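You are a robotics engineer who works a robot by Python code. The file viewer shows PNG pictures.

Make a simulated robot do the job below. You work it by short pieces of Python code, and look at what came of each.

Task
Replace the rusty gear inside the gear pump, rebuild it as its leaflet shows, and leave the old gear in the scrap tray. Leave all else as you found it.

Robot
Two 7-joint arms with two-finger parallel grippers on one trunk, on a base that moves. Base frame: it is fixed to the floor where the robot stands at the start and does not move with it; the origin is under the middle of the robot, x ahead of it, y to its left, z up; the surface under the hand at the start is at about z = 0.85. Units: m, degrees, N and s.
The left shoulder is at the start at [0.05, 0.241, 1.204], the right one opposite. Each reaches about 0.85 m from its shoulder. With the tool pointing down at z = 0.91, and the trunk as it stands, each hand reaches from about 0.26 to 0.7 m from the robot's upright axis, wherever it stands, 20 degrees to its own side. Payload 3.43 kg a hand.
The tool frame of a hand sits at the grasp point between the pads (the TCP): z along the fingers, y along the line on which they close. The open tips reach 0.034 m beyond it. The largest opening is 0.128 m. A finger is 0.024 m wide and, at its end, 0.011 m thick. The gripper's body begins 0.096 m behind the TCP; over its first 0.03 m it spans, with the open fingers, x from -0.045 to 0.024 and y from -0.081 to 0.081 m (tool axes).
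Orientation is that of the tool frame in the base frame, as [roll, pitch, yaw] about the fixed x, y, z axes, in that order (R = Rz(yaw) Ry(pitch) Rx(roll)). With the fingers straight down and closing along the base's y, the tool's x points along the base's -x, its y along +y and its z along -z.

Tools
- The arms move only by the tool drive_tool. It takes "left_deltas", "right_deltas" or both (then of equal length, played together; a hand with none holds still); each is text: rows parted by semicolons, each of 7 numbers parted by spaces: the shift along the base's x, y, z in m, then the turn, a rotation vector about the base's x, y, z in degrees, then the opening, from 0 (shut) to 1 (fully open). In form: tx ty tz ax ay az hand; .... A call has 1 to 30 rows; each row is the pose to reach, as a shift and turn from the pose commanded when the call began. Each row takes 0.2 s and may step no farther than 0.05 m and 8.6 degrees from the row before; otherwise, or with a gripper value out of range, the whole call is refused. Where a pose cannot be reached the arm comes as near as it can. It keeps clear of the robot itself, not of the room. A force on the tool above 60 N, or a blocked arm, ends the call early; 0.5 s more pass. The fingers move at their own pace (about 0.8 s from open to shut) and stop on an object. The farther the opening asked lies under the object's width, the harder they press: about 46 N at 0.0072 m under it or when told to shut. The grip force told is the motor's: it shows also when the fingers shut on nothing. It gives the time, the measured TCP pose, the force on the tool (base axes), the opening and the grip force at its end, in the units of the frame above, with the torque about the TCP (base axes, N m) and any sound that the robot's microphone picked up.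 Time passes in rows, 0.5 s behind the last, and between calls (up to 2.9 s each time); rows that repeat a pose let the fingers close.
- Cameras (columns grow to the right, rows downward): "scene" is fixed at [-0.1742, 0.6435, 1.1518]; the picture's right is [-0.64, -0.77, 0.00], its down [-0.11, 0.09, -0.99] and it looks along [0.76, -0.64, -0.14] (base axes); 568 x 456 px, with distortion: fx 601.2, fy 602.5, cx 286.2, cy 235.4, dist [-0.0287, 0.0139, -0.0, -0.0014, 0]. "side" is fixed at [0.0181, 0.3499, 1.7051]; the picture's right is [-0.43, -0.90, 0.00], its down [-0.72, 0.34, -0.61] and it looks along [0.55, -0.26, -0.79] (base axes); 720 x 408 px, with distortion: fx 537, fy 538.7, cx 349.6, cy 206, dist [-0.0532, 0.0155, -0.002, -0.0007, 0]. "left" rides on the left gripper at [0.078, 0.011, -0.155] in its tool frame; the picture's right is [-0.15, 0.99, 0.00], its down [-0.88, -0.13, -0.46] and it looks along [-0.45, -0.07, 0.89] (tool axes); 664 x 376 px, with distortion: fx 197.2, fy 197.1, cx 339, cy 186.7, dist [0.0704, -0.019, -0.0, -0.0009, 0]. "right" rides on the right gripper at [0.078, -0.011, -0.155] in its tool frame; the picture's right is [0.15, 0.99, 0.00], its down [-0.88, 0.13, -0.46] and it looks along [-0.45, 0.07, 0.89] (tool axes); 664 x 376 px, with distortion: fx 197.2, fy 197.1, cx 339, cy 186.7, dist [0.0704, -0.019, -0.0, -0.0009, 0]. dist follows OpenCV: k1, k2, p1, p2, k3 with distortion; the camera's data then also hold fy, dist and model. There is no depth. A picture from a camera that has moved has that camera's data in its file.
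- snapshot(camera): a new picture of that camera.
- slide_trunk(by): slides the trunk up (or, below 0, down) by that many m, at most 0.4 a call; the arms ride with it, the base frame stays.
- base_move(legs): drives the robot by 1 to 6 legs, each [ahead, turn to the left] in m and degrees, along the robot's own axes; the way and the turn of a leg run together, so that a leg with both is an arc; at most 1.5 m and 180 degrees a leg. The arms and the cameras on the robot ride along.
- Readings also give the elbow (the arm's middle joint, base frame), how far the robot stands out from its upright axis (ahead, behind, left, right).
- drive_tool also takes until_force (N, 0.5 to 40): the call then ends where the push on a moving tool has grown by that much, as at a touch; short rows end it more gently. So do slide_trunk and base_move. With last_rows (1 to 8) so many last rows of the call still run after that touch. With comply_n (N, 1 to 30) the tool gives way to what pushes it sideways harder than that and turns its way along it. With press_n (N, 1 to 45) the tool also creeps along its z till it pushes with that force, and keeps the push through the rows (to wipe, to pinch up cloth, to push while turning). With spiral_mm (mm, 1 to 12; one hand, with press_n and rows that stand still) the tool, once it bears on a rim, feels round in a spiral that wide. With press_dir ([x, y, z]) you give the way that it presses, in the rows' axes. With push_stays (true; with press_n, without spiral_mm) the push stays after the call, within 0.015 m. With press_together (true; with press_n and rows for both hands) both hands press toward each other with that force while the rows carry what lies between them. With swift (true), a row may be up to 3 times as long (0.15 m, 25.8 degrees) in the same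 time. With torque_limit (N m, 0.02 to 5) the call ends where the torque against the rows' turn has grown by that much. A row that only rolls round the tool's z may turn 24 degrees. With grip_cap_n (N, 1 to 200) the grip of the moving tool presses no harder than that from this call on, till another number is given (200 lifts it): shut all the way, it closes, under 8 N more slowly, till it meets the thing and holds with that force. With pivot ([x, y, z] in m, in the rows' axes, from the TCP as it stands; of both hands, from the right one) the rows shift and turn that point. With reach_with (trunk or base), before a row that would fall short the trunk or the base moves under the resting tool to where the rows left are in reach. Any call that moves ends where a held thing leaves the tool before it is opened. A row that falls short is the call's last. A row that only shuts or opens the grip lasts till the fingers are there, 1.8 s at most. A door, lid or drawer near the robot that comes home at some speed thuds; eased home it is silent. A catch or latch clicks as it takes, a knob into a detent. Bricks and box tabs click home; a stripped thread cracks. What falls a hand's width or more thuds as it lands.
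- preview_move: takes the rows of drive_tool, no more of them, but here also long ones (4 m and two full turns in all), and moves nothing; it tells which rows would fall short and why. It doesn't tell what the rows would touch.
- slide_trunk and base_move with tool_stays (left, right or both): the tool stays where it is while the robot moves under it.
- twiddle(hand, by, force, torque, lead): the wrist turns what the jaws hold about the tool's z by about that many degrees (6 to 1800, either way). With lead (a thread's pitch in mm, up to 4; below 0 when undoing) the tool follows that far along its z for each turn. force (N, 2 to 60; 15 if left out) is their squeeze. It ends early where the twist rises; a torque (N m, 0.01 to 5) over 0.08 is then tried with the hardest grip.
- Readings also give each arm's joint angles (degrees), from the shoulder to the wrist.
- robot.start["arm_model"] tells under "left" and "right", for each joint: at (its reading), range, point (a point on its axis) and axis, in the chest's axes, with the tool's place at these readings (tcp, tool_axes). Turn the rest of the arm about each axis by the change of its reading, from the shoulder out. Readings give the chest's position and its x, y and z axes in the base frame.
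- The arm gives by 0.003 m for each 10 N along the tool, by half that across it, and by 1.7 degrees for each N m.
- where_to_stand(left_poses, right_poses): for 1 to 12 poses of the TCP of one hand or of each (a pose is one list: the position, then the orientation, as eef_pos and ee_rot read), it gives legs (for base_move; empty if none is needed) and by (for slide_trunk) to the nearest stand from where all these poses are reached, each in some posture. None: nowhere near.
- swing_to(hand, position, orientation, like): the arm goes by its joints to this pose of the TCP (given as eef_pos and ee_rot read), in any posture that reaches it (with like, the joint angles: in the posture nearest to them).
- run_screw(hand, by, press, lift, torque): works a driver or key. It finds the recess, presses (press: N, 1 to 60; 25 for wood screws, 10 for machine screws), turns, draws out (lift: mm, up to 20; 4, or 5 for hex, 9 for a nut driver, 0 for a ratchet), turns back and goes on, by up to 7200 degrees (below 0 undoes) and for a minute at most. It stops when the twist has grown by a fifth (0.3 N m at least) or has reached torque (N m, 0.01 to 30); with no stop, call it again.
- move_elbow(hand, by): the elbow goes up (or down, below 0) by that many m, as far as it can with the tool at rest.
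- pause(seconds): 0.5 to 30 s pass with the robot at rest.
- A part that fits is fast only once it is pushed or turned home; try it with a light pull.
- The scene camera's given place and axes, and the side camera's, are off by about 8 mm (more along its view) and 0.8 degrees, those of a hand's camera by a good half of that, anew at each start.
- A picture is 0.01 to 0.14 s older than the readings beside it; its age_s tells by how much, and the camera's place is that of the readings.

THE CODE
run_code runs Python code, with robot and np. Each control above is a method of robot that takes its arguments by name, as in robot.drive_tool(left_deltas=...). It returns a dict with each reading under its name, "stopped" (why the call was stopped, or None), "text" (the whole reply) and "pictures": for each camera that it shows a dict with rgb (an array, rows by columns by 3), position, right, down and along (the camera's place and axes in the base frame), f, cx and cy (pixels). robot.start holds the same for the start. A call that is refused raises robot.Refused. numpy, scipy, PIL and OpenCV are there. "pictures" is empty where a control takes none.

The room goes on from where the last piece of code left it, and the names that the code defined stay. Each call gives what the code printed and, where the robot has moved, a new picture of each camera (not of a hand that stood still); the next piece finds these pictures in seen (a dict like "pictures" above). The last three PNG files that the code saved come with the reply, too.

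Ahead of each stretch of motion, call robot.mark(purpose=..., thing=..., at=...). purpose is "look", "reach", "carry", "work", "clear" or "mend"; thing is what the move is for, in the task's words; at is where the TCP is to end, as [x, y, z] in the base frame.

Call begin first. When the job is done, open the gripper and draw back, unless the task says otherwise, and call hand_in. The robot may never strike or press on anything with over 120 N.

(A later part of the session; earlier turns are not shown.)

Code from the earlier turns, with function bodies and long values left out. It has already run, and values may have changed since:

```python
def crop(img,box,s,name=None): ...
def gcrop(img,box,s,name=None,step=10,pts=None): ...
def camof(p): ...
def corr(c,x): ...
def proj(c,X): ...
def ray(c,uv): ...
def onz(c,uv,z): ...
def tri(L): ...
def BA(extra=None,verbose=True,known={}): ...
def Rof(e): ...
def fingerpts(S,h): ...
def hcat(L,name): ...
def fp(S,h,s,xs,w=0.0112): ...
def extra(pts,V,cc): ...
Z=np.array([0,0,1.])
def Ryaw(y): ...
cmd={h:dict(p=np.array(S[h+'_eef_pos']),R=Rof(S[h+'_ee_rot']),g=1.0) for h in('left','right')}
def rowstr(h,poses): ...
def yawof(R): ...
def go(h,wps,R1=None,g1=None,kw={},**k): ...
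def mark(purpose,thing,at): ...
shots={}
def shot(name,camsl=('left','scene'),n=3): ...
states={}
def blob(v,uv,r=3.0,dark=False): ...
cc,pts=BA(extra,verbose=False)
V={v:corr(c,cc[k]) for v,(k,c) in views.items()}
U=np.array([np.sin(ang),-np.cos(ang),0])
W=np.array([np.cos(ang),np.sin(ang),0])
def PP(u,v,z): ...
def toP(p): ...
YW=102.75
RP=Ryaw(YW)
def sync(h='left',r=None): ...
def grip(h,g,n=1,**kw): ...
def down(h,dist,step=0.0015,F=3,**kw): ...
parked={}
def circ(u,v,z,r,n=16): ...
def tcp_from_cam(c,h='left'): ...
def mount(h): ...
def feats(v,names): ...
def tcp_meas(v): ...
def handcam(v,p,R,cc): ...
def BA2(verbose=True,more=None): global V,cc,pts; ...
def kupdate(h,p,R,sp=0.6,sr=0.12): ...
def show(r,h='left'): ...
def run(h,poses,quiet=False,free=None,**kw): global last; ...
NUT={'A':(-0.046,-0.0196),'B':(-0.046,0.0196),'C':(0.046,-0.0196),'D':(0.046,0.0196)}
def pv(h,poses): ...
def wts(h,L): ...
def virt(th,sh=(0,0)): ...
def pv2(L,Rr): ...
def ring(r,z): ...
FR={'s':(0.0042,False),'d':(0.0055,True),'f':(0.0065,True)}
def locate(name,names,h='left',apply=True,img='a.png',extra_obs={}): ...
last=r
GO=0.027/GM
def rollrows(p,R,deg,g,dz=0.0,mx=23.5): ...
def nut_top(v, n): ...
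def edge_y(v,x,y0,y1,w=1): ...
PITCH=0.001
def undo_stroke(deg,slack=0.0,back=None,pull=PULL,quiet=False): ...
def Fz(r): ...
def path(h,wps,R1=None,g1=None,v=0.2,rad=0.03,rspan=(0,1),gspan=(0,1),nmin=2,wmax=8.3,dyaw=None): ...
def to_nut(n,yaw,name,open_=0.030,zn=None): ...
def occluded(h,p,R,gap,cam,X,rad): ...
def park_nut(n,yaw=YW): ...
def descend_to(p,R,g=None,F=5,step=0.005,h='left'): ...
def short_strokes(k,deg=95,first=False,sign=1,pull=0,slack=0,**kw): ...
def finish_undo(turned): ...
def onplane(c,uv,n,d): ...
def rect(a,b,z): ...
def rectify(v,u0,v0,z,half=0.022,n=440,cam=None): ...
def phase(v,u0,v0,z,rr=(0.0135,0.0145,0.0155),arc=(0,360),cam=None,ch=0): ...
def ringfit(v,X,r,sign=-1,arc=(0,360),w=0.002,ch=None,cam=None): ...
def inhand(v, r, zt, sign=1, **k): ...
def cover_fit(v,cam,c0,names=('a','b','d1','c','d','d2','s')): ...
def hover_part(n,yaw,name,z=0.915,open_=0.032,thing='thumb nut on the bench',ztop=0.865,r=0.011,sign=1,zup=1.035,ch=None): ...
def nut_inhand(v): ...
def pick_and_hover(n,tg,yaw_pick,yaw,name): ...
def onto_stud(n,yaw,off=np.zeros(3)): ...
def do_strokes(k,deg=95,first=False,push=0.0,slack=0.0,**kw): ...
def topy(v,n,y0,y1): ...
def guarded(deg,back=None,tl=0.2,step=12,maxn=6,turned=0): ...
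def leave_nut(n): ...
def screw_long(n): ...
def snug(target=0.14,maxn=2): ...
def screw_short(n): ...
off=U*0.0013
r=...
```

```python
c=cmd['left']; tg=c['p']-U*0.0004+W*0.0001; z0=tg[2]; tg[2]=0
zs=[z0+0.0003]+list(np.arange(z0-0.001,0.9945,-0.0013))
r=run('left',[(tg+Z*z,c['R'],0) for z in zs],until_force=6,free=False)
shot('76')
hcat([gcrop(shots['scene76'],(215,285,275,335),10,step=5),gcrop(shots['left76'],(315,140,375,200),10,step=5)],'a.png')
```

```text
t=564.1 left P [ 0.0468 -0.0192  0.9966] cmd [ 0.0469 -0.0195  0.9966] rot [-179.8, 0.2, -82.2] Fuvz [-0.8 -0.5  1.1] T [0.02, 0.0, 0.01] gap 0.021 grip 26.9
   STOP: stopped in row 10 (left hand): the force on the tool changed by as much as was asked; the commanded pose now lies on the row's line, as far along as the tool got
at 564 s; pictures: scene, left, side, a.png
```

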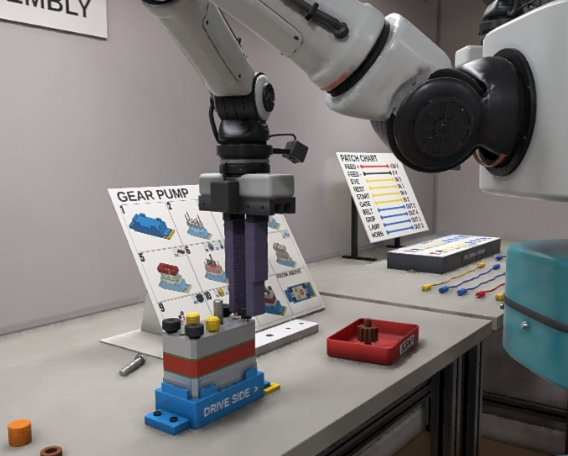

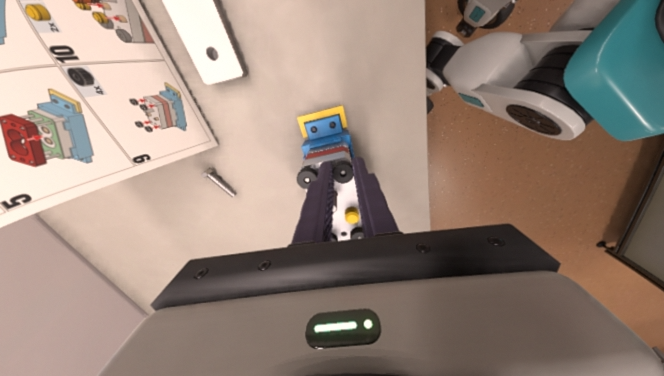

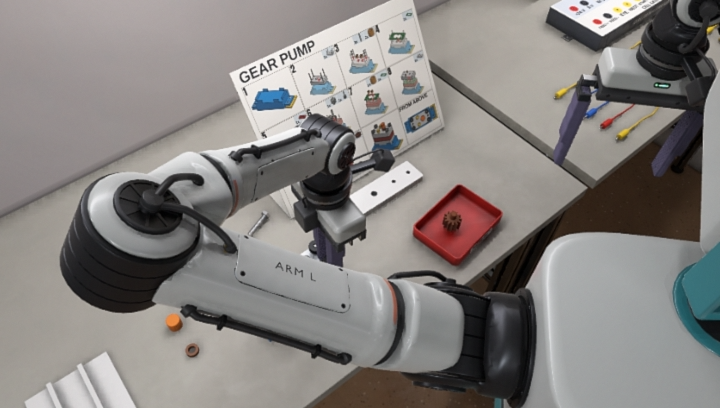

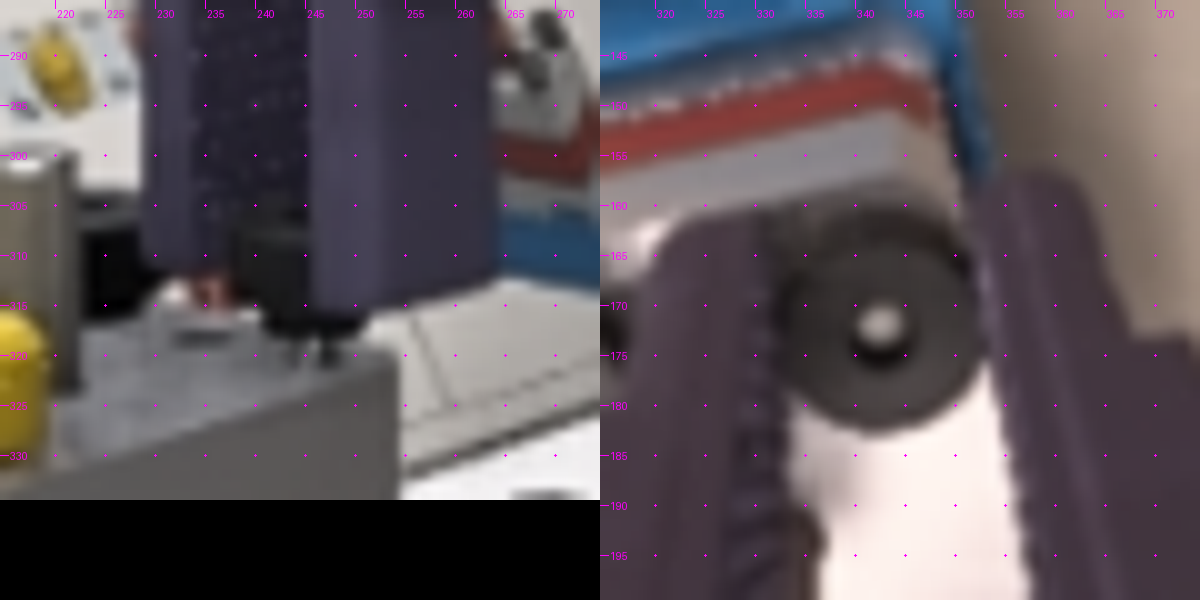

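```python
print(cmd['left']['p'], toP(cmd['left']['p']), cmd['left'].keys(), NUT, parked)
print(last['text'])
```

```text
[0.4408 0.1873 0.9966] [ 0.0469 -0.0195  0.9966] dict_keys(['p', 'R', 'g']) {'A': (-0.046, -0.0196), 'B': (-0.046, 0.0196), 'C': (0.046, -0.0196), 'D': (0.046, 0.0196)} {'cap': (array([0.5042, 0.4547, 0.8865]), array([[-0.2198,  0.9755,  0.0034],
       [ 0.9755,  0.2198,  0.0008],
       [ 0.    ,  0.0035, -1.    ]])), 'seal': (array([0.4439, 0.4407, 0.8841]), array([[-0.2187,  0.9758,  0.0006],
       [ 0.9758,  0.2187,  0.001 ],
       [ 0.0008,  0.0008, -1.    ]])), 'C': (array([0.5161, 0.3959, 0.8917]), array([[-0.2207,  0.9753,  0.    ],
       [ 0.9753,  0.2207,  0.    ],
       [-0.    ,  0.    , -1.    ]])), 'D': (array([0.4577, 0.3828, 0.8912]), array([[-0.9761, -0.2173, -0.0013],
       [-0.2173,  0.9761, -0.0011],
       [ 0.0015, -0.0008, -1.    ]])), 'B': (array([0.3992, 0.3691, 0.8914]), array([[-0.2226,  0.9749,  0.    ],
       [ 0.9749,  0.2226,  0.    ],
       [ 0.    ,  0.    , -1.    ]])), 'A': (array([0.3861, 0.4281, 0.8897]), array([[-0.2196,  0.9756, -0.0009],
       [ 0.9756,  0.2196,  0.0006],
       [ 0.0008, -0.0008, -1.    ]])), 'cover': (array([0.4228, 0.627 , 0.8999]), array([[-0.2207,  0.9753,  0.    ],
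       [ 0.9753,  0.2207,  0.    ],
       [-0.    ,  0.    , -1.    ]])), 'bush': (array([0.544 , 0.3408, 0.8866]), array([[-0.218 ,  0.9759,  0.0007],
       [ 0.9759,  0.218 , -0.0031],
       [-0.0032, -0.    , -1.    ]]))}
clock: 564.1
left_eef_pos: [0.4411, 0.1874, 0.9966]
left_ee_rot: [-179.8, 0.2, -82.2]
left_wrist_force: [-0.7, 0.7, 1.1]
left_wrist_torque: [0.02, 0.0, 0.01]
left_finger_gap: 0.021
left_grip_force: 26.9
left_joint angles: [18.8, 125.7, -30.0, 135.7, 110.5, -62.1, 157.1]
left_elbow: [0.2882, 0.4067, 1.3665]
right_eef_pos: [0.318, -0.1953, 1.1759]
right_ee_rot: [179.9, 0.0, 146.0]
right_wrist_force: [-0.6, 0.4, 0.8]
right_wrist_torque: [0.01, 0.01, 0.02]
right_finger_gap: 0.1278
right_grip_force: 0.2
right_joint angles: [118.3, 9.7, -83.8, 88.9, -61.9, 100.5, -96.6]
right_elbow: [0.1125, -0.4026, 1.349]
left joints allow a turn about the tool's z of: [330.0, -30.0]
trunk travel left (down, up): [-0.371, 0.03]
robot x, y, heading: [0.0006, -0.003, -33.9]
stands out: [0.417, 0.28, 0.571, 0.33]
chest position: [-0.001, -0.0009, 1.201]
chest axes: [[0.8294, -0.5587, 0.0], [0.5587, 0.8294, 0.0], [0.0, 0.0, 1.0]]
stopped in row 10 (left hand): the force on the tool changed by as much as was asked; the commanded pose now lies on the row's line, as far along as the tool got
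at 564 s; pictures: none, as the robot has not moved
```

```python
mark('work','screw the thumb nut down',PP(*NUT['C'],0.9945))
c=cmd['left']; off=U*0.0009; ax=c['p']-off-Z*0.001
rows=[(ax+off,c['R'],0.0)]+[(p+R@c['R'].T@off,R,g) for p,R,g in rollrows(ax,c['R'],-310,0.0,dz=-PITCH*310/360,mx=23.9)]
try:
    r=run('left',rows,free=False)
    c=cmd['left']
    r=run('left',[(c['p']+Z*0.0025,c['R'],0)]*2,free=False)
    print(Fz(r), toP(cmd['left']['p']))
except robot.Refused as e:
    print('refused',e)
```

```text
t=567.4 left P [ 0.0471 -0.0185  0.9966] cmd [ 0.0466 -0.0188  0.9947] rot [179.9, 0.0, -32.7] Fuvz [ 4.  -1.1  2.2] T [-0.01, -0.01, 0.02] gap 0.021 grip 27.2
t=567.8 left P [ 0.0471 -0.0185  0.9966] cmd [ 0.0466 -0.0188  0.9972] rot [179.9, 0.0, -32.6] Fuvz [ 1.   0.3 -3.2] T [-0.03, -0.01, -0.01] gap 0.021 grip 27.6
-3.2 [ 0.0466 -0.0188  0.9972]
at 568 s; pictures: scene, left, side
```

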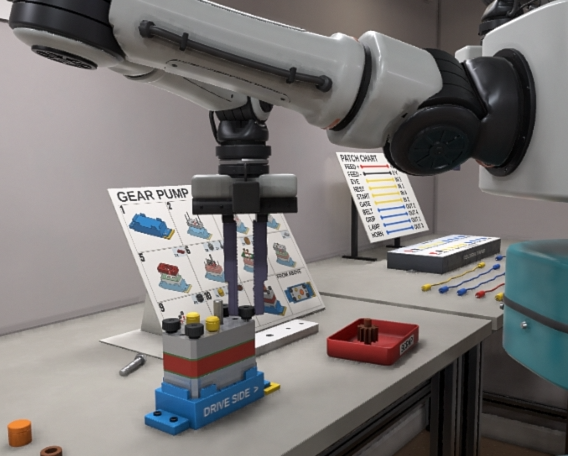

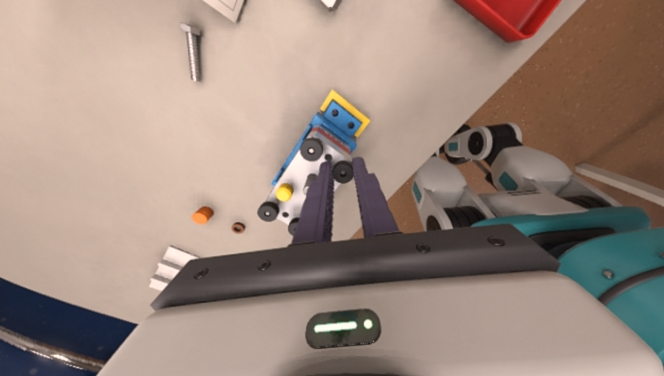

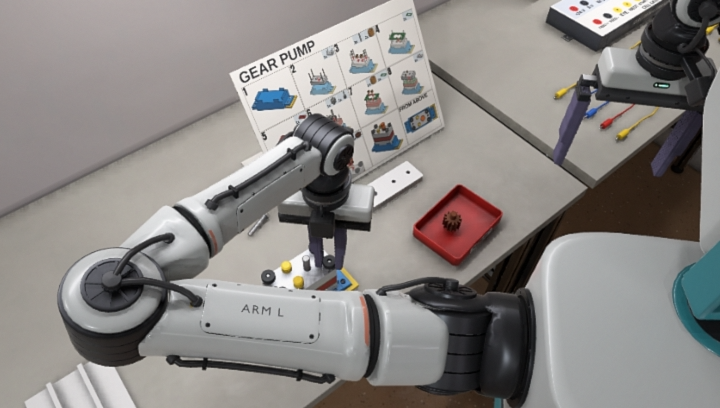

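```python
c=cmd['left']; p=c['p'].copy(); R=c['R']
tgt=PP(*NUT['C'],p[2]-0.0015)
back=rollrows(p,R,310,GO,mx=23.9); n=len(back)
rows=[(p,R,GO)]+[(p+(tgt-p)*min(1,(i+1)/4),Rr,GO) for i,(_,Rr,_) in enumerate(back)]
p,R,_=rows[-1]; rows+=[(p,R,0.0)]+rollrows(p,R,-310,0.0,dz=-PITCH*310/360,mx=23.9)
print(len(rows))
r=run('left',rows,free=False); turned=620
if not r['stopped']:
    for i in range(2):
        r=do_strokes(1,deg=310); turned+=310
        if r['stopped']: break
print(turned, r['stopped'])
```

```text
28
t=575.3 left P [ 0.0455 -0.0197  0.9966] cmd [ 0.046  -0.0196  0.9949] rot [-180.0, 0.2, -32.6] Fuvz [ 2.2 -2.2 -0.8] T [-0.01, 0.0, -0.01] gap 0.021 grip 26.9
t=582.6 left P [ 0.0456 -0.0196  0.9957] cmd [ 0.046  -0.0196  0.994 ] rot [-179.9, 0.2, -32.6] Fuvz [ 0.1 -3.1 -0.1] T [0.03, 0.13, 0.01] gap 0.0209 grip 26.6
t=590.2 left P [ 0.0455 -0.0206  0.9942] cmd [ 0.046  -0.0196  0.9932] rot [-179.9, 0.1, -32.6] Fuvz [-0.5 -2.2  0.1] T [0.1, 0.07, 0.01] gap 0.0203 grip 26.1
1240 None
at 590 s; pictures: scene, left, side
```

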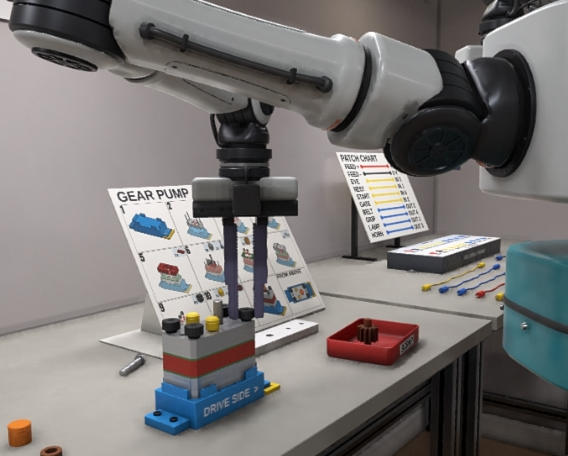

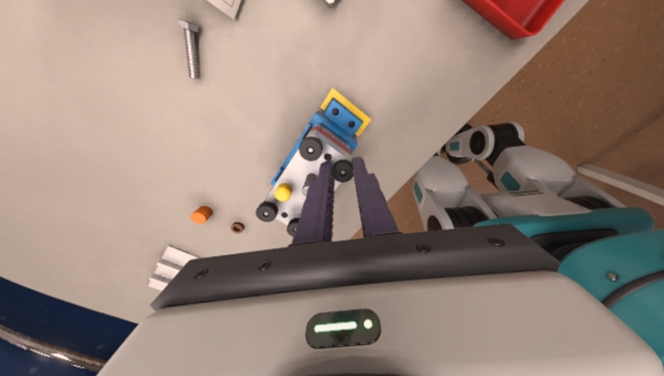

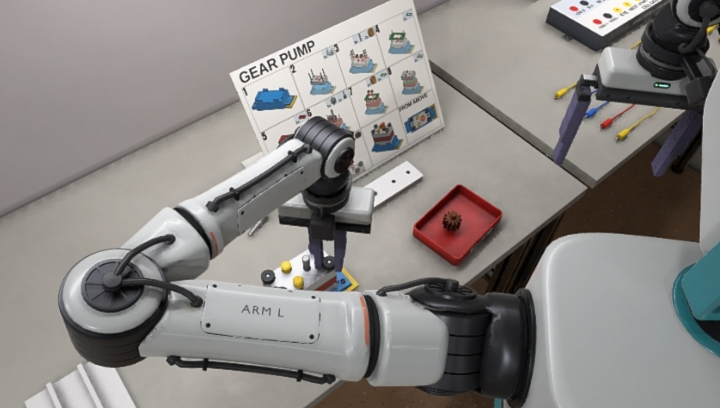

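```python
r,turned=guarded(310,turned=1240,step=15,maxn=2)
print(r['stopped'],turned)
if r['stopped']:
    cmd['left']['p'][2]=(cmd['left']['p'][2]+r['left_eef_pos'][2])/2
    r=snug()
    print(r['text'])
```

```text
t=598.7 left P [ 0.046  -0.0187  0.9933] cmd [ 0.046  -0.0196  0.9932] rot [-180.0, 0.2, 49.5] Fuvz [ 0.1 -0.   0.3] T [0.07, 0.07, -0.16] gap 0.0196 grip 26.3
   STOP: stopped in row 17 (left hand): the torque grew by the amount asked; the commanded pose is now the measured one
stopped after 1468
stopped in row 17 (left hand): the torque grew by the amount asked; the commanded pose is now the measured one 1468.25
t=599.4 left P [ 0.046  -0.0186  0.9933] cmd [ 0.046  -0.0196  0.9929] rot [-180.0, 0.3, 47.4] Fuvz [ 0.2 -0.8  0.2] T [0.06, -0.01, 0.21] gap 0.0196 grip 26.6
clock: 599.4
left_eef_pos: [0.4415, 0.1883, 0.9933]
left_ee_rot: [-180.0, 0.3, 47.4]
left_wrist_force: [-0.7, -0.4, 0.2]
left_wrist_torque: [0.06, -0.01, 0.21]
left_finger_gap: 0.0196
left_grip_force: 26.6
left_joint angles: [38.8, 112.0, -41.7, 135.6, 101.8, -77.5, -68.7]
left_elbow: [0.2966, 0.4433, 1.2919]
right_eef_pos: [0.318, -0.1953, 1.1759]
right_ee_rot: [179.9, 0.0, 146.0]
right_wrist_force: [-0.2, 0.0, 0.5]
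right_wrist_torque: [-0.04, -0.03, 0.02]
right_finger_gap: 0.1278
right_grip_force: 0.1
right_joint angles: [118.2, 9.7, -83.8, 89.0, -61.9, 100.4, -96.5]
right_elbow: [0.1145, -0.4044, 1.349]
left joints allow a turn about the tool's z of: [100.0, -260.0]
trunk travel left (down, up): [-0.372, 0.029]
robot x, y, heading: [0.0006, -0.003, -33.9]
stands out: [0.417, 0.28, 0.603, 0.33]
chest position: [-0.0003, -0.0005, 1.2002]
chest axes: [[0.8294, -0.5587, 0.0], [0.5587, 0.8294, 0.0], [0.0, 0.0, 1.0]]
at 599 s; pictures: scene, left, side
```

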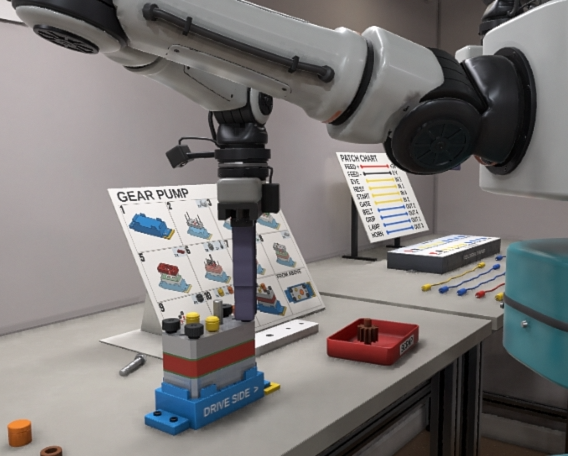

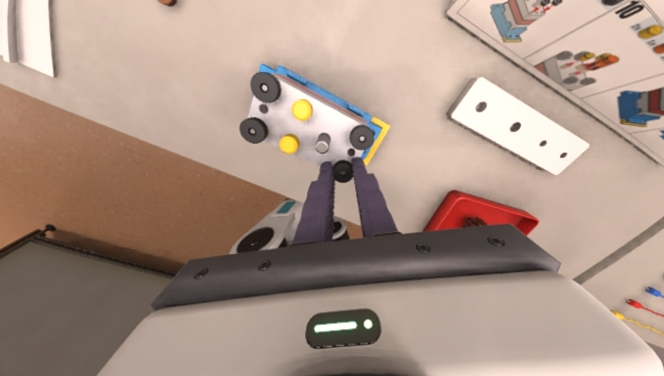

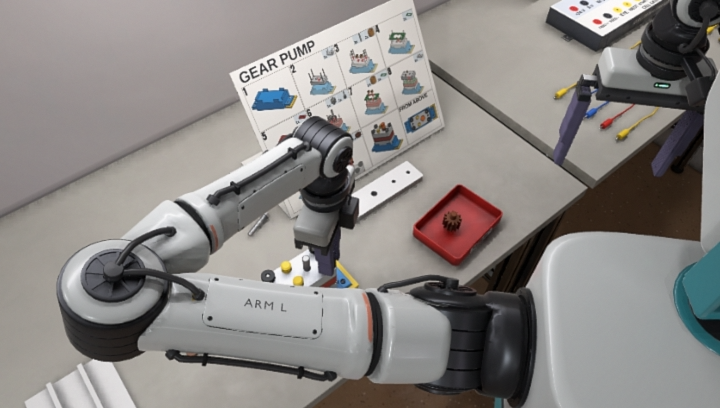

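```python
print(sorted(shots.keys())[:200])
shot('C9')
for k in ['scene8','scene9']:
    if k in shots: print(k)
gcrop(shots['sceneC9'],(0,400,110,456),8,'a.png',step=10)
k=[k for k in shots if k.startswith('scene')]; print(k)
```

```text
['left0', 'left1', 'left10', 'left11', 'left12', 'left13', 'left14_0', 'left15', 'left16', 'left17', 'left18', 'left19', 'left2', 'left20', 'left21', 'left22', 'left23', 'left24', 'left25', 'left26', 'left27', 'left28', 'left29', 'left3', 'left30', 'left31', 'left32', 'left33', 'left34', 'left35', 'left36', 'left37', 'left38', 'left39', 'left4', 'left40', 'left41', 'left42', 'left43', 'left44', 'left45', 'left46', 'left47', 'left48', 'left49', 'left5', 'left50', 'left51', 'left52', 'left53', 'left54', 'left55', 'left56', 'left57', 'left58', 'left59', 'left6', 'left60', 'left61', 'left62', 'left63', 'left64', 'left65', 'left66', 'left67', 'left68', 'left69', 'left7', 'left70', 'left71', 'left72', 'left73', 'left74', 'left75', 'left76', 'left8', 'left9', 'right0', 'scene0', 'scene1', 'scene10', 'scene11', 'scene12', 'scene13', 'scene14_0', 'scene15', 'scene16', 'scene17', 'scene19', 'scene2', 'scene20', 'scene22', 'scene23', 'scene24', 'scene25', 'scene27', 'scene28', 'scene3', 'scene30', 'scene32', 'scene33', 'scene34', 'scene35', 'scene36', 'scene37', 'scene38', 'scene39', 'scene4', 'scene42', 'scene43', 'scene44', 'scene45', 'scene46', 'scene47', 'scene48', 'scene49', 'scene5', 'scene50', 'scene51', 'scene52', 'scene53', 'scene54', 'scene55', 'scene56', 'scene57', 'scene58', 'scene59', 'scene6', 'scene60', 'scene61', 'scene62', 'scene63', 'scene64', 'scene65', 'scene66', 'scene67', 'scene68', 'scene69', 'scene7', 'scene70', 'scene71', 'scene72', 'scene73', 'scene74', 'scene75', 'scene76', 'scene8', 'side0', 'side1', 'side28', 'side33',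 'side34', 'side39', 'side4', 'side42', 'side43', 'side44', 'side48', 'side51', 'side56', 'side58', 'side59']
scene8
['scene0', 'scene1', 'scene2', 'scene3', 'scene4', 'scene5', 'scene6', 'scene7', 'scene8', 'scene10', 'scene11', 'scene12', 'scene13', 'scene14_0', 'scene15', 'scene16', 'scene17', 'scene19', 'scene20', 'scene22', 'scene23', 'scene24', 'scene25', 'scene27', 'scene28', 'scene30', 'scene32', 'scene33', 'scene34', 'scene35', 'scene36', 'scene37', 'scene38', 'scene39', 'scene42', 'scene43', 'scene44', 'scene45', 'scene46', 'scene47', 'scene48', 'scene49', 'scene50', 'scene51', 'scene52', 'scene53', 'scene54', 'scene55', 'scene56', 'scene57', 'scene58', 'scene59', 'scene60', 'scene61', 'scene62', 'scene63', 'scene64', 'scene65', 'scene66', 'scene67', 'scene68', 'scene69', 'scene70', 'scene71', 'scene72', 'scene73', 'scene74', 'scene75', 'scene76', 'sceneC9']
at 599 s; pictures: a.png
```

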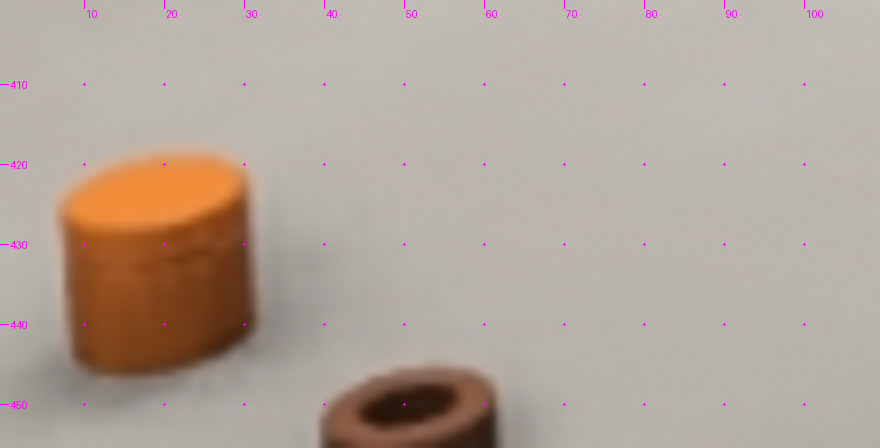

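```python
hcat([gcrop(shots[k],(0,400,80,456),5,step=10) for k in ['scene8','scene10','scene40' if 'scene40' in shots else 'scene39','sceneC9']],'a.png')
gcrop(shots['leftC9'],(440,0,664,140),5,'b.png',step=50)
hcat([gcrop(shots[k],(180,270,260,350),5,step=10) for k in ['scene0','scene5','scene6','scene7']],'c.png')
```

```text
at 599 s; pictures: a.png, b.png, c.png
```

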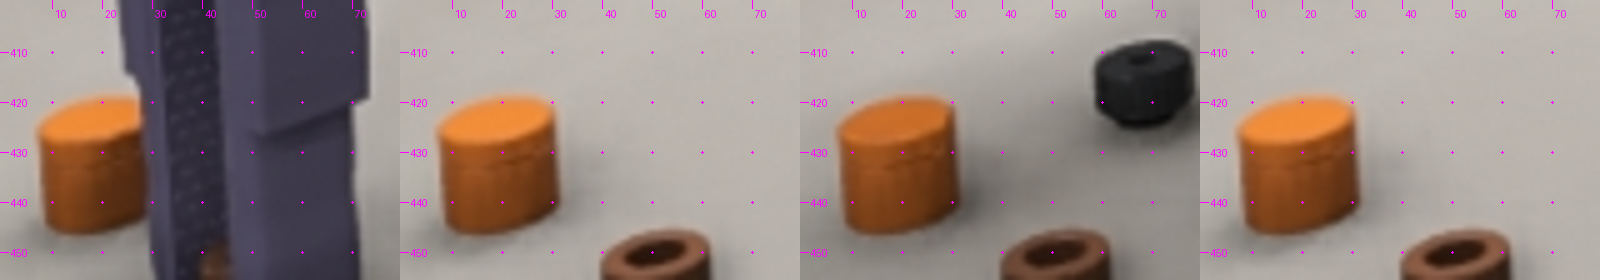

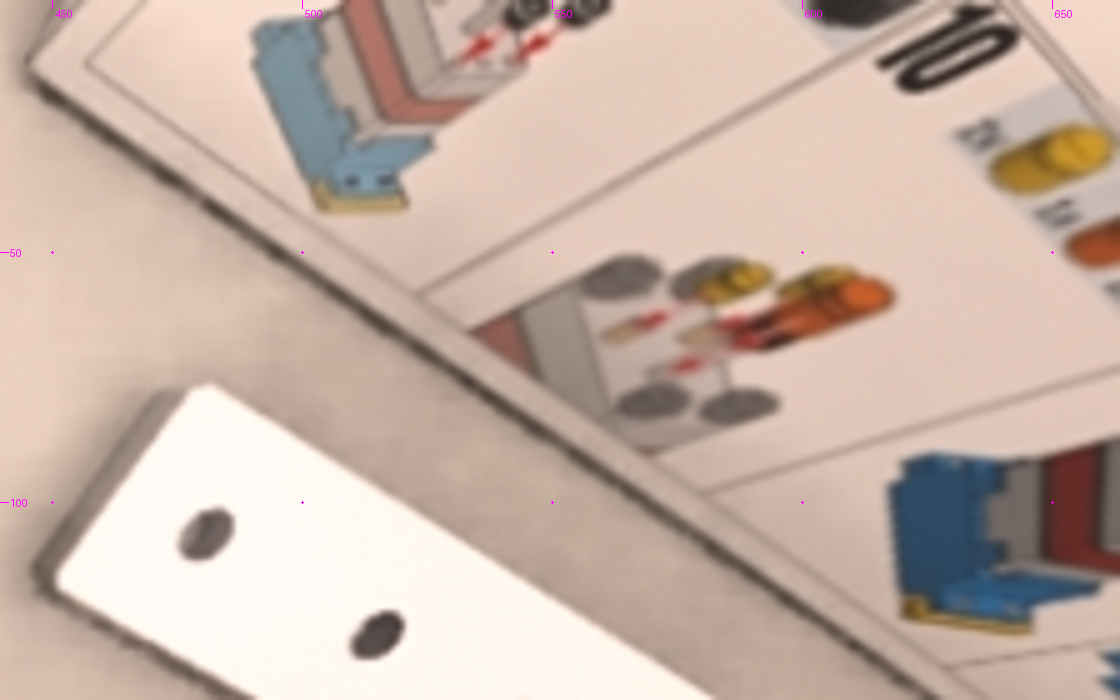

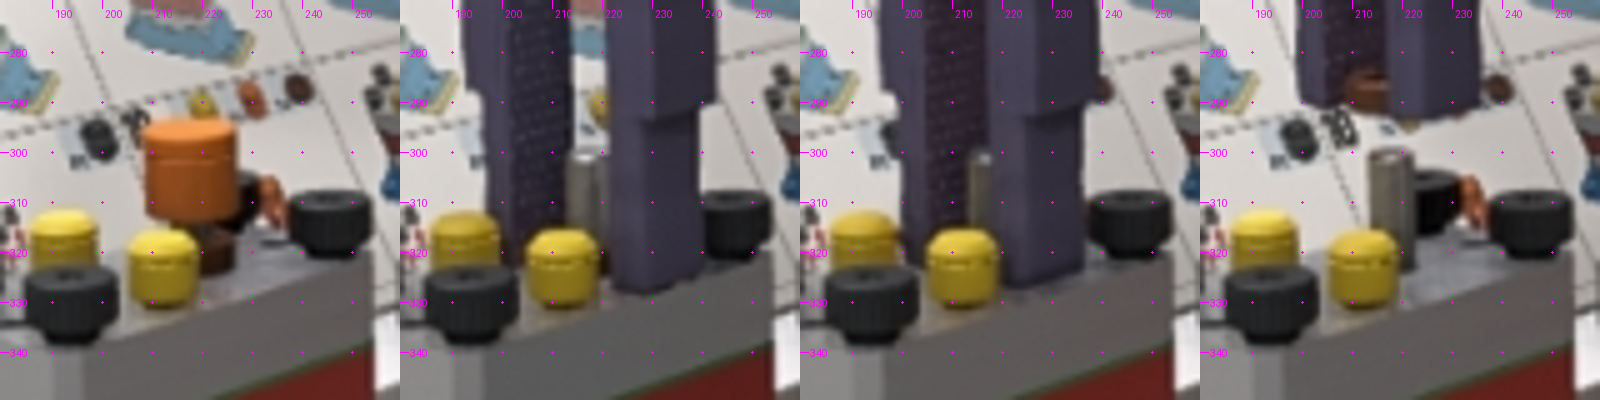

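```python
leave_nut('C')
tgt,rr,e=hover_part('seal',YW,'77',z=0.915,open_=0.033,thing='shaft seal on the bench',ztop=0.858,r=0.0108,sign=1)
print(toP(tgt),toP(parked['seal'][0]))
```

```text
t=603.2 left P [-0.2001  0.0405  0.9153] cmd [-0.1999  0.04    0.9152] rot [-180.0, 0.4, 103.0] Fuvz [-1.5  0.1 -0.5] T [0.01, -0.02, 0.01] gap 0.0325 grip 0.1
part [-0.199   0.0401  0.858 ] r 11.05 e 0.06 from hand [ 0.4 -1.3]
[-0.1985  0.0401  0.8581] [-0.1996  0.0395  0.8841]
at 603 s; pictures: scene, left, side, a.png
```

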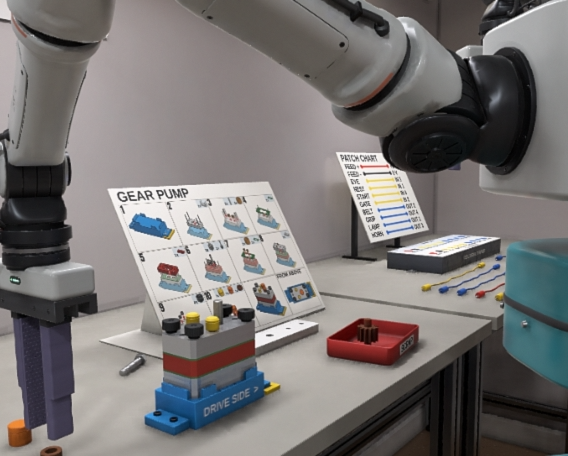

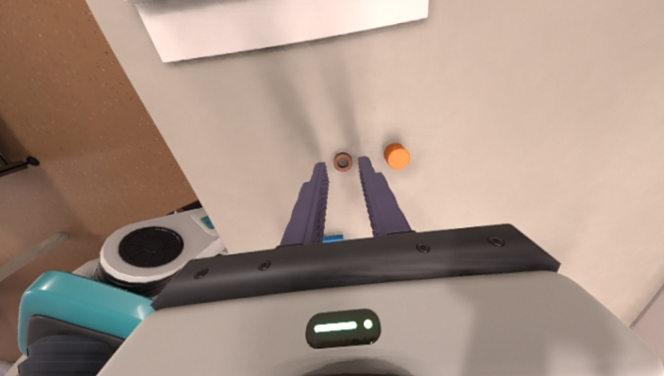

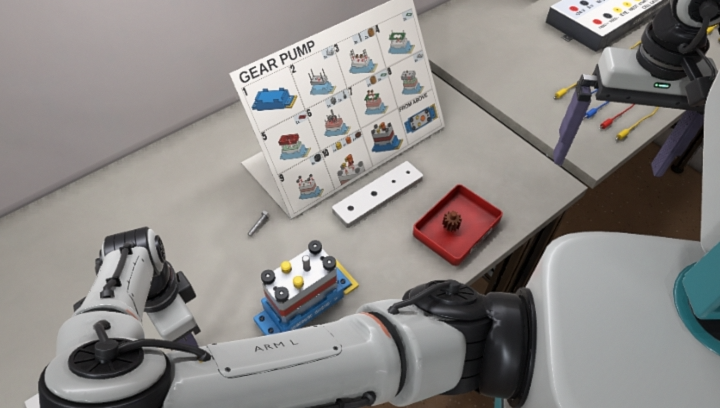

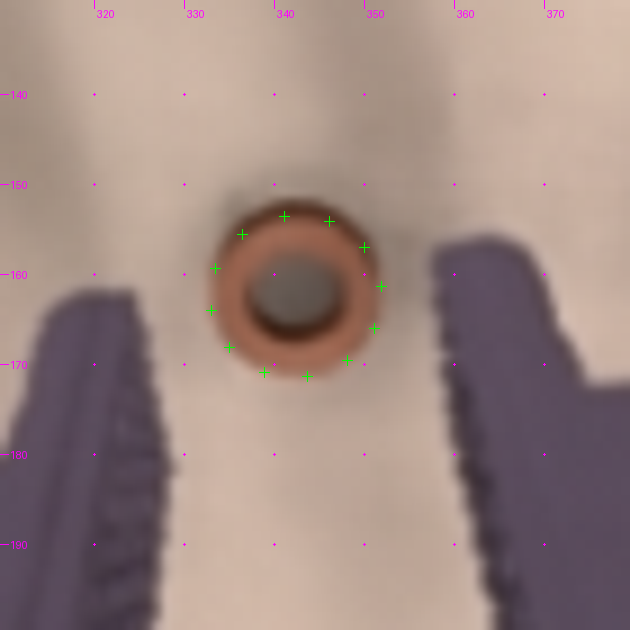

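```python
Xc,rc,ec=ringfit('left77',PP(-0.20,0.10,0.872),0.0118,sign=-1,arc=(-105,105),w=0.003,ch=(1,0,-1))
print('cap',toP(Xc),rc,ec)
p=PP(-0.1988,0.040,0.8853)
mark('reach','shaft seal on the bench',p)
r=descend_to(p,RP,F=5,step=0.006)
r=grip('left',0.0,grip_cap_n=30)
shot('78')
print(inhand('left78',0.0108,0.0265,sign=-1,arc=(-60,60),w=0.002,ch=(1,0,-1)) )
hcat([gcrop(shots[k],(310,140,380,200),8,step=10) for k in ['left8','left78']],'a.png')
```

```text
cap [-0.1999  0.1004  0.872 ] 0.011972686540271574 0.08562491207660661
t=604.8 left P [-0.1978  0.0395  0.8856] cmd [-0.1984  0.0398  0.8854] rot [-180.0, -0.1, 103.0] Fuvz [-0.2  0.   0.7] T [0.0, 0.01, -0.04] gap 0.0325 grip 0.0
t=605.8 left P [-0.198   0.0394  0.8855] cmd [-0.1984  0.0398  0.8854] rot [-180.0, -0.1, 103.0] Fuvz [ 0.2 -0.  -0.2] T [0.0, 0.01, 0.0] gap 0.0207 grip 27.0
(array([ 1.9 , -0.17, 26.5 ]), np.float64(11.15), np.float64(0.1))
at 606 s; pictures: scene, left, side, a.png
```

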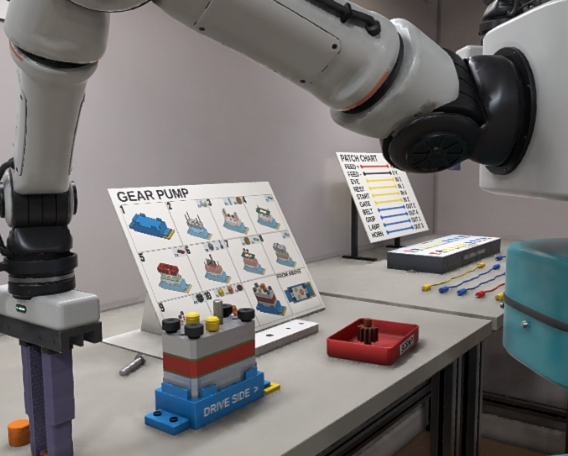

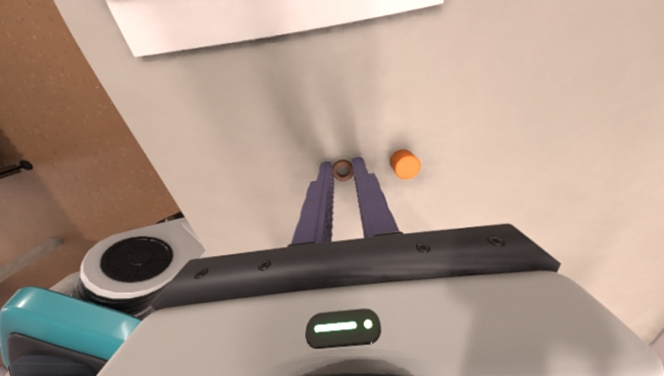

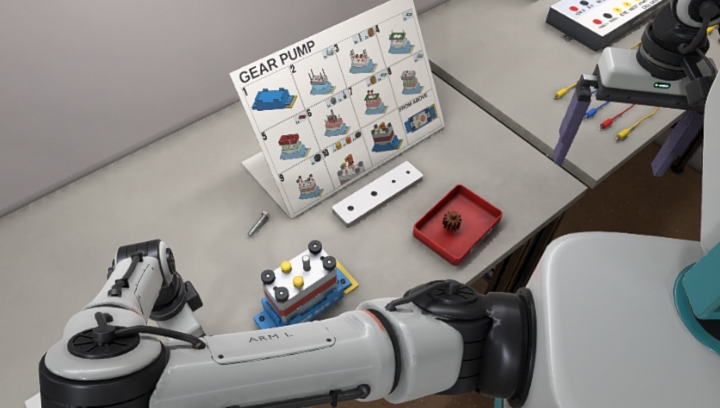

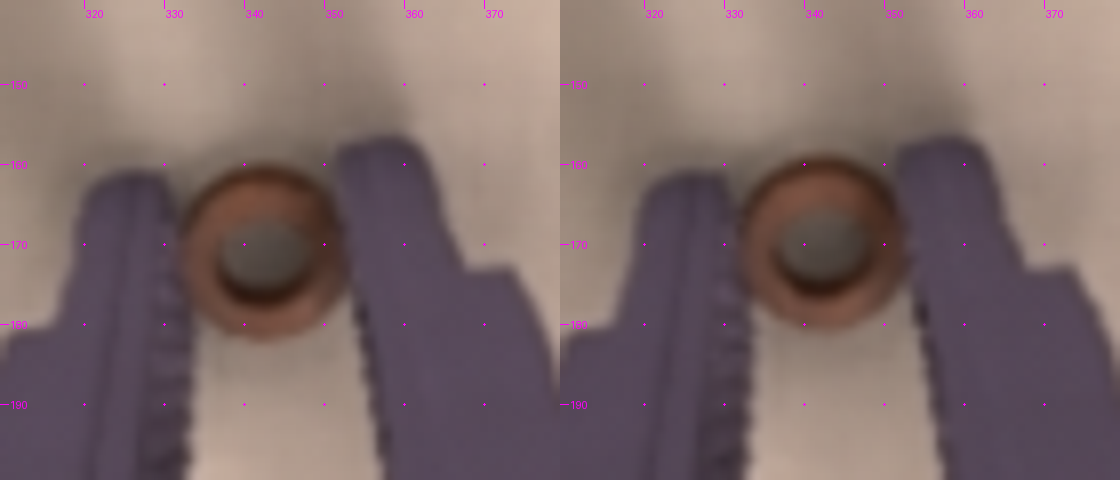

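```python
for v,zt in [('left6',0.0262),('left7',0.0262),('left8',0.0262),('left78',0.0275)]:
    print(v,inhand(v,0.0108,zt,sign=-1,arc=(-75,76),w=0.002,ch=(1,0,-1)), inhand(v,0.0108,zt+0.008,sign=-1,arc=(110,251),w=0.002,ch=(1,0,-1)), toP(np.array(states[v]['left_eef_pos'])))
hcat([gcrop(shots[k],(315,140,370,200),7,step=10) for k in ['left6','left7','left8','left78']],'a.png')
print(pts.keys(), FR)
```

```text
left6 (array([-9.04,  0.71, 26.2 ]), np.float64(9.63), np.float64(0.09)) (array([-2.63,  0.66, 34.2 ]), np.float64(12.06), np.float64(0.19)) [ 0.0149 -0.0004  0.9882]
left7 (array([ 0.33,  0.73, 26.2 ]), np.float64(11.75), np.float64(0.15)) (array([-0.59,  1.1 , 34.2 ]), np.float64(10.98), np.float64(0.19)) [ 0.0133 -0.0016  1.0307]
left8 (array([-0.07, -0.31, 26.2 ]), np.float64(10.6), np.float64(0.27)) (array([-1.89,  0.04, 34.2 ]), np.float64(11.19), np.float64(0.26)) [-0.1999  0.0403  0.8841]
left78 (array([ 1.46, -0.06, 27.5 ]), np.float64(11.22), np.float64(0.19)) (array([-1.03, -0.25, 35.5 ]), np.float64(10.91), np.float64(0.51)) [-0.198   0.0394  0.8855]
dict_keys(['sA', 'sB', 'dw1', 'dw2', 'pn', 'pf', 'or', 'fLN', 'fLF', 'fRN', 'nA', 'nB', 'nC', 'H1', 'H3', 'H4', 'gtop', 'mNR', 'mNL', 'mFL', 'sC', 'sD', 'shaft', 'fRF']) {'s': (0.0042, False), 'd': (0.0055, True), 'f': (0.0065, True)}
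at 606 s; pictures: a.png
```

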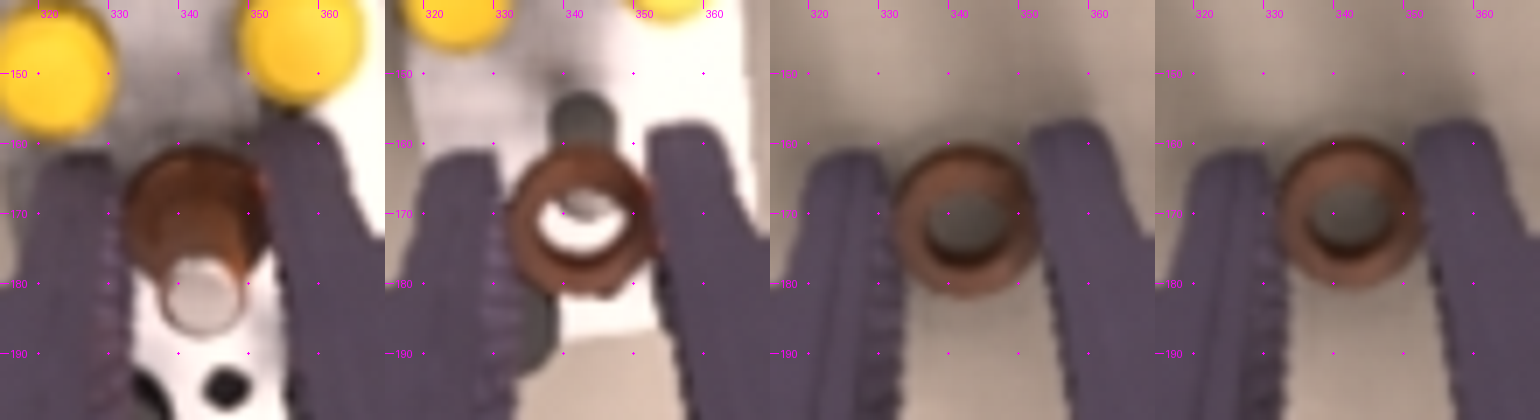

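```python
b=toP(cmd['left']['p'])
mark('carry','shaft seal onto the drive shaft',PP(0.0155,0,0.9885))
r=go('left',[PP(b[0],b[1],1.03),PP(0.0155,0,1.042),PP(0.0155,0,1.0225)],RP,0.0,rad=[0.07,0.016])
F=locate('79',['sA','sB','dw1','dw2','fLN','fLF','sC','sD'],apply=False)
print(toP(pts['shaft']))
hcat([gcrop(shots[k],(315,140,370,200),9,step=10,pts=proj(V[k],circ(*toP(pts['shaft']),0.006,12)) if k=='left79' else None) for k in ['left7','left79']],'b.png')
shot('79s',('scene',)); gcrop(shots['scene79s'],(180,260,260,340),9,'c.png')
```

```text
t=608.6 left P [ 0.0144 -0.0009  1.0228] cmd [ 0.0151 -0.0003  1.0226] rot [-179.9, 0.1, 102.7] Fuvz [-0.   0.3  0.1] T [-0.01, 0.01, 0.0] gap 0.0207 grip 27.1
loc [ 0.0147 -0.0005  1.0231] tip [ 0.0147 -0.0005  0.9891] [-179.99    0.05  102.74] vs read [-0.4 -0.5 -0. ] vs cmd [-0.2  0.3  0.5] {'sA': 0.17, 'sB': 0.11, 'dw1': 0.22, 'fLN': 0.12, 'fLF': 0.04}
[ 0.0148 -0.0001  0.9831]
at 609 s; pictures: scene, left, side, a.png, b.png, c.png
```

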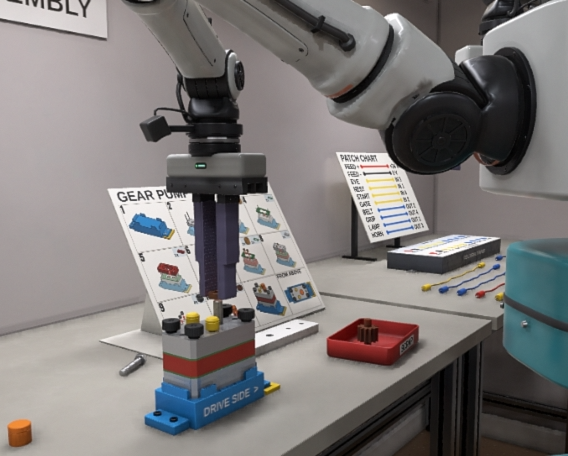

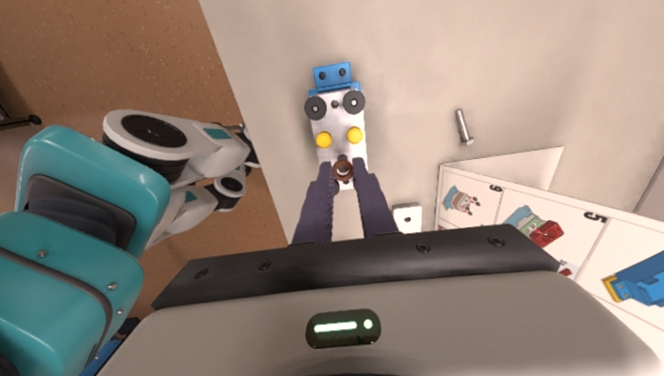

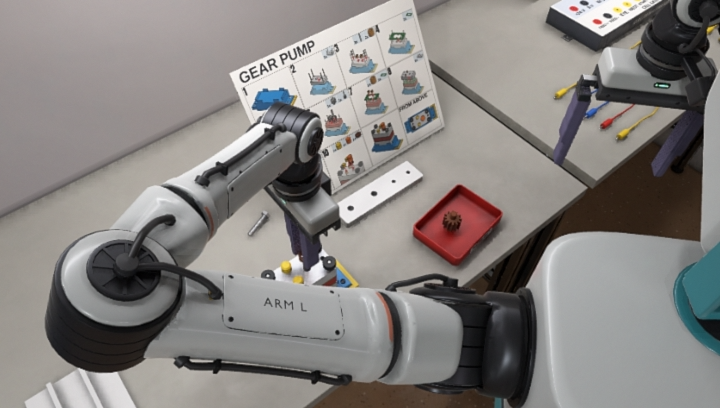

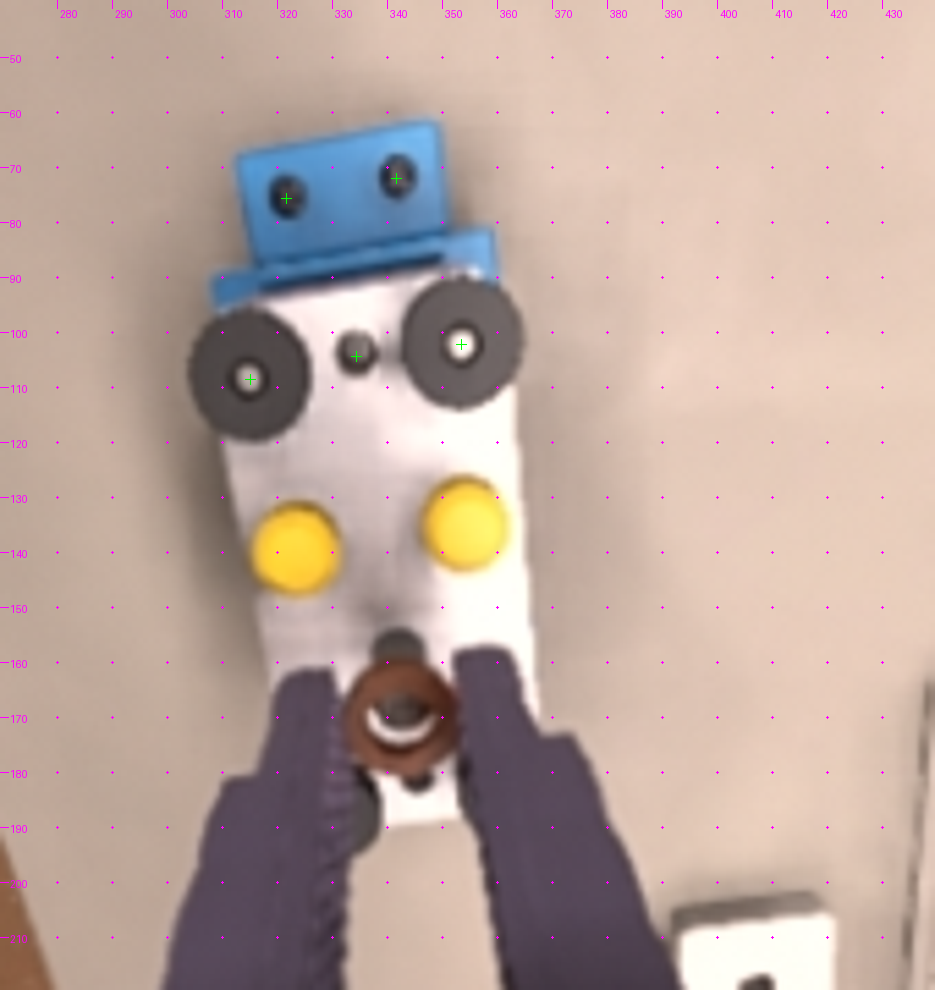

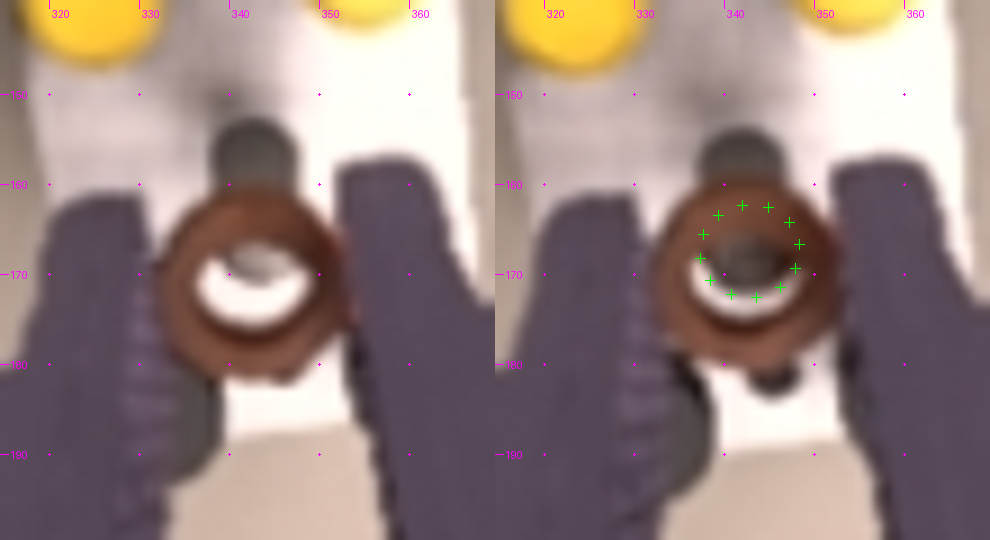

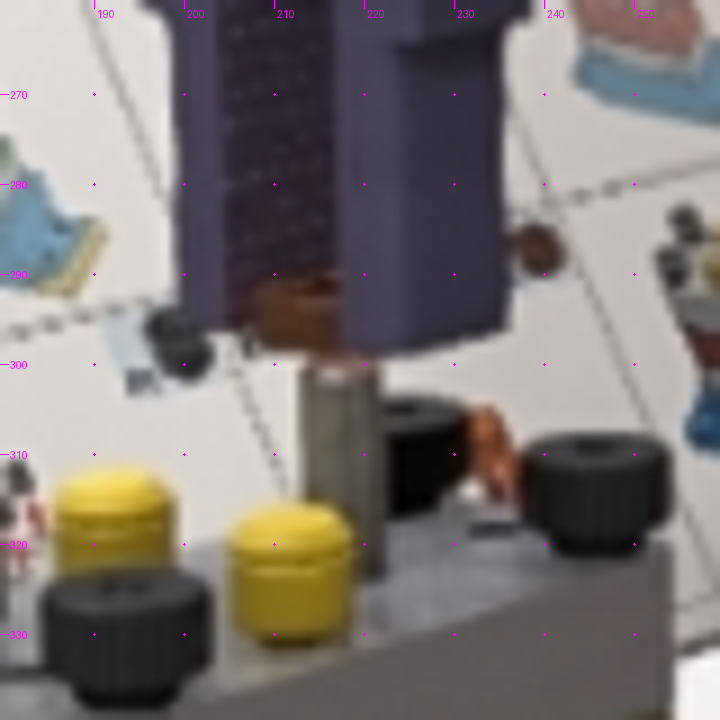

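```python
c=cmd['left']; p0=c['p'].copy()+U*0.0002+W*0.0002
zs=list(np.arange(1.021,1.011,-0.002))+list(np.arange(1.009,0.992,-0.004))+[0.991,0.9895,0.988,0.9865]
r=run('left',[(np.array([p0[0],p0[1],z]),RP,0.0) for z in zs],until_force=5)
print(r['text'].split('\n')[-3:])
shot('80'); hcat([gcrop(shots[k],(180,270,260,350),6,step=10) for k in ['scene6','scene80']],'a.png')
hcat([gcrop(shots[k],(315,140,370,200),8,step=10) for k in ['left6','left80']],'b.png')
```

```text
t=612.4 left P [ 0.0157 -0.0008  0.9887] cmd [ 0.0153 -0.0001  0.9887] rot [-179.9, 0.1, 102.7] Fuvz [0.2 0.5 0.5] T [0.03, 0.01, -0.01] gap 0.0207 grip 27.2
   STOP: stopped in row 15 (left hand): the force on the tool changed by as much as was asked; the commanded pose now lies on the row's line, as far along as the tool got
['chest position: [0.0004, 0.0, 1.2022]', 'chest axes: [[0.8293, -0.5587, 0.0], [0.5587, 0.8293, 0.0001], [-0.0001, -0.0001, 1.0]]', "stopped in row 15 (left hand): the force on the tool changed by as much as was asked; the commanded pose now lies on the row's line, as far along as the tool got"]
at 612 s; pictures: scene, left, side, a.png, b.png
```

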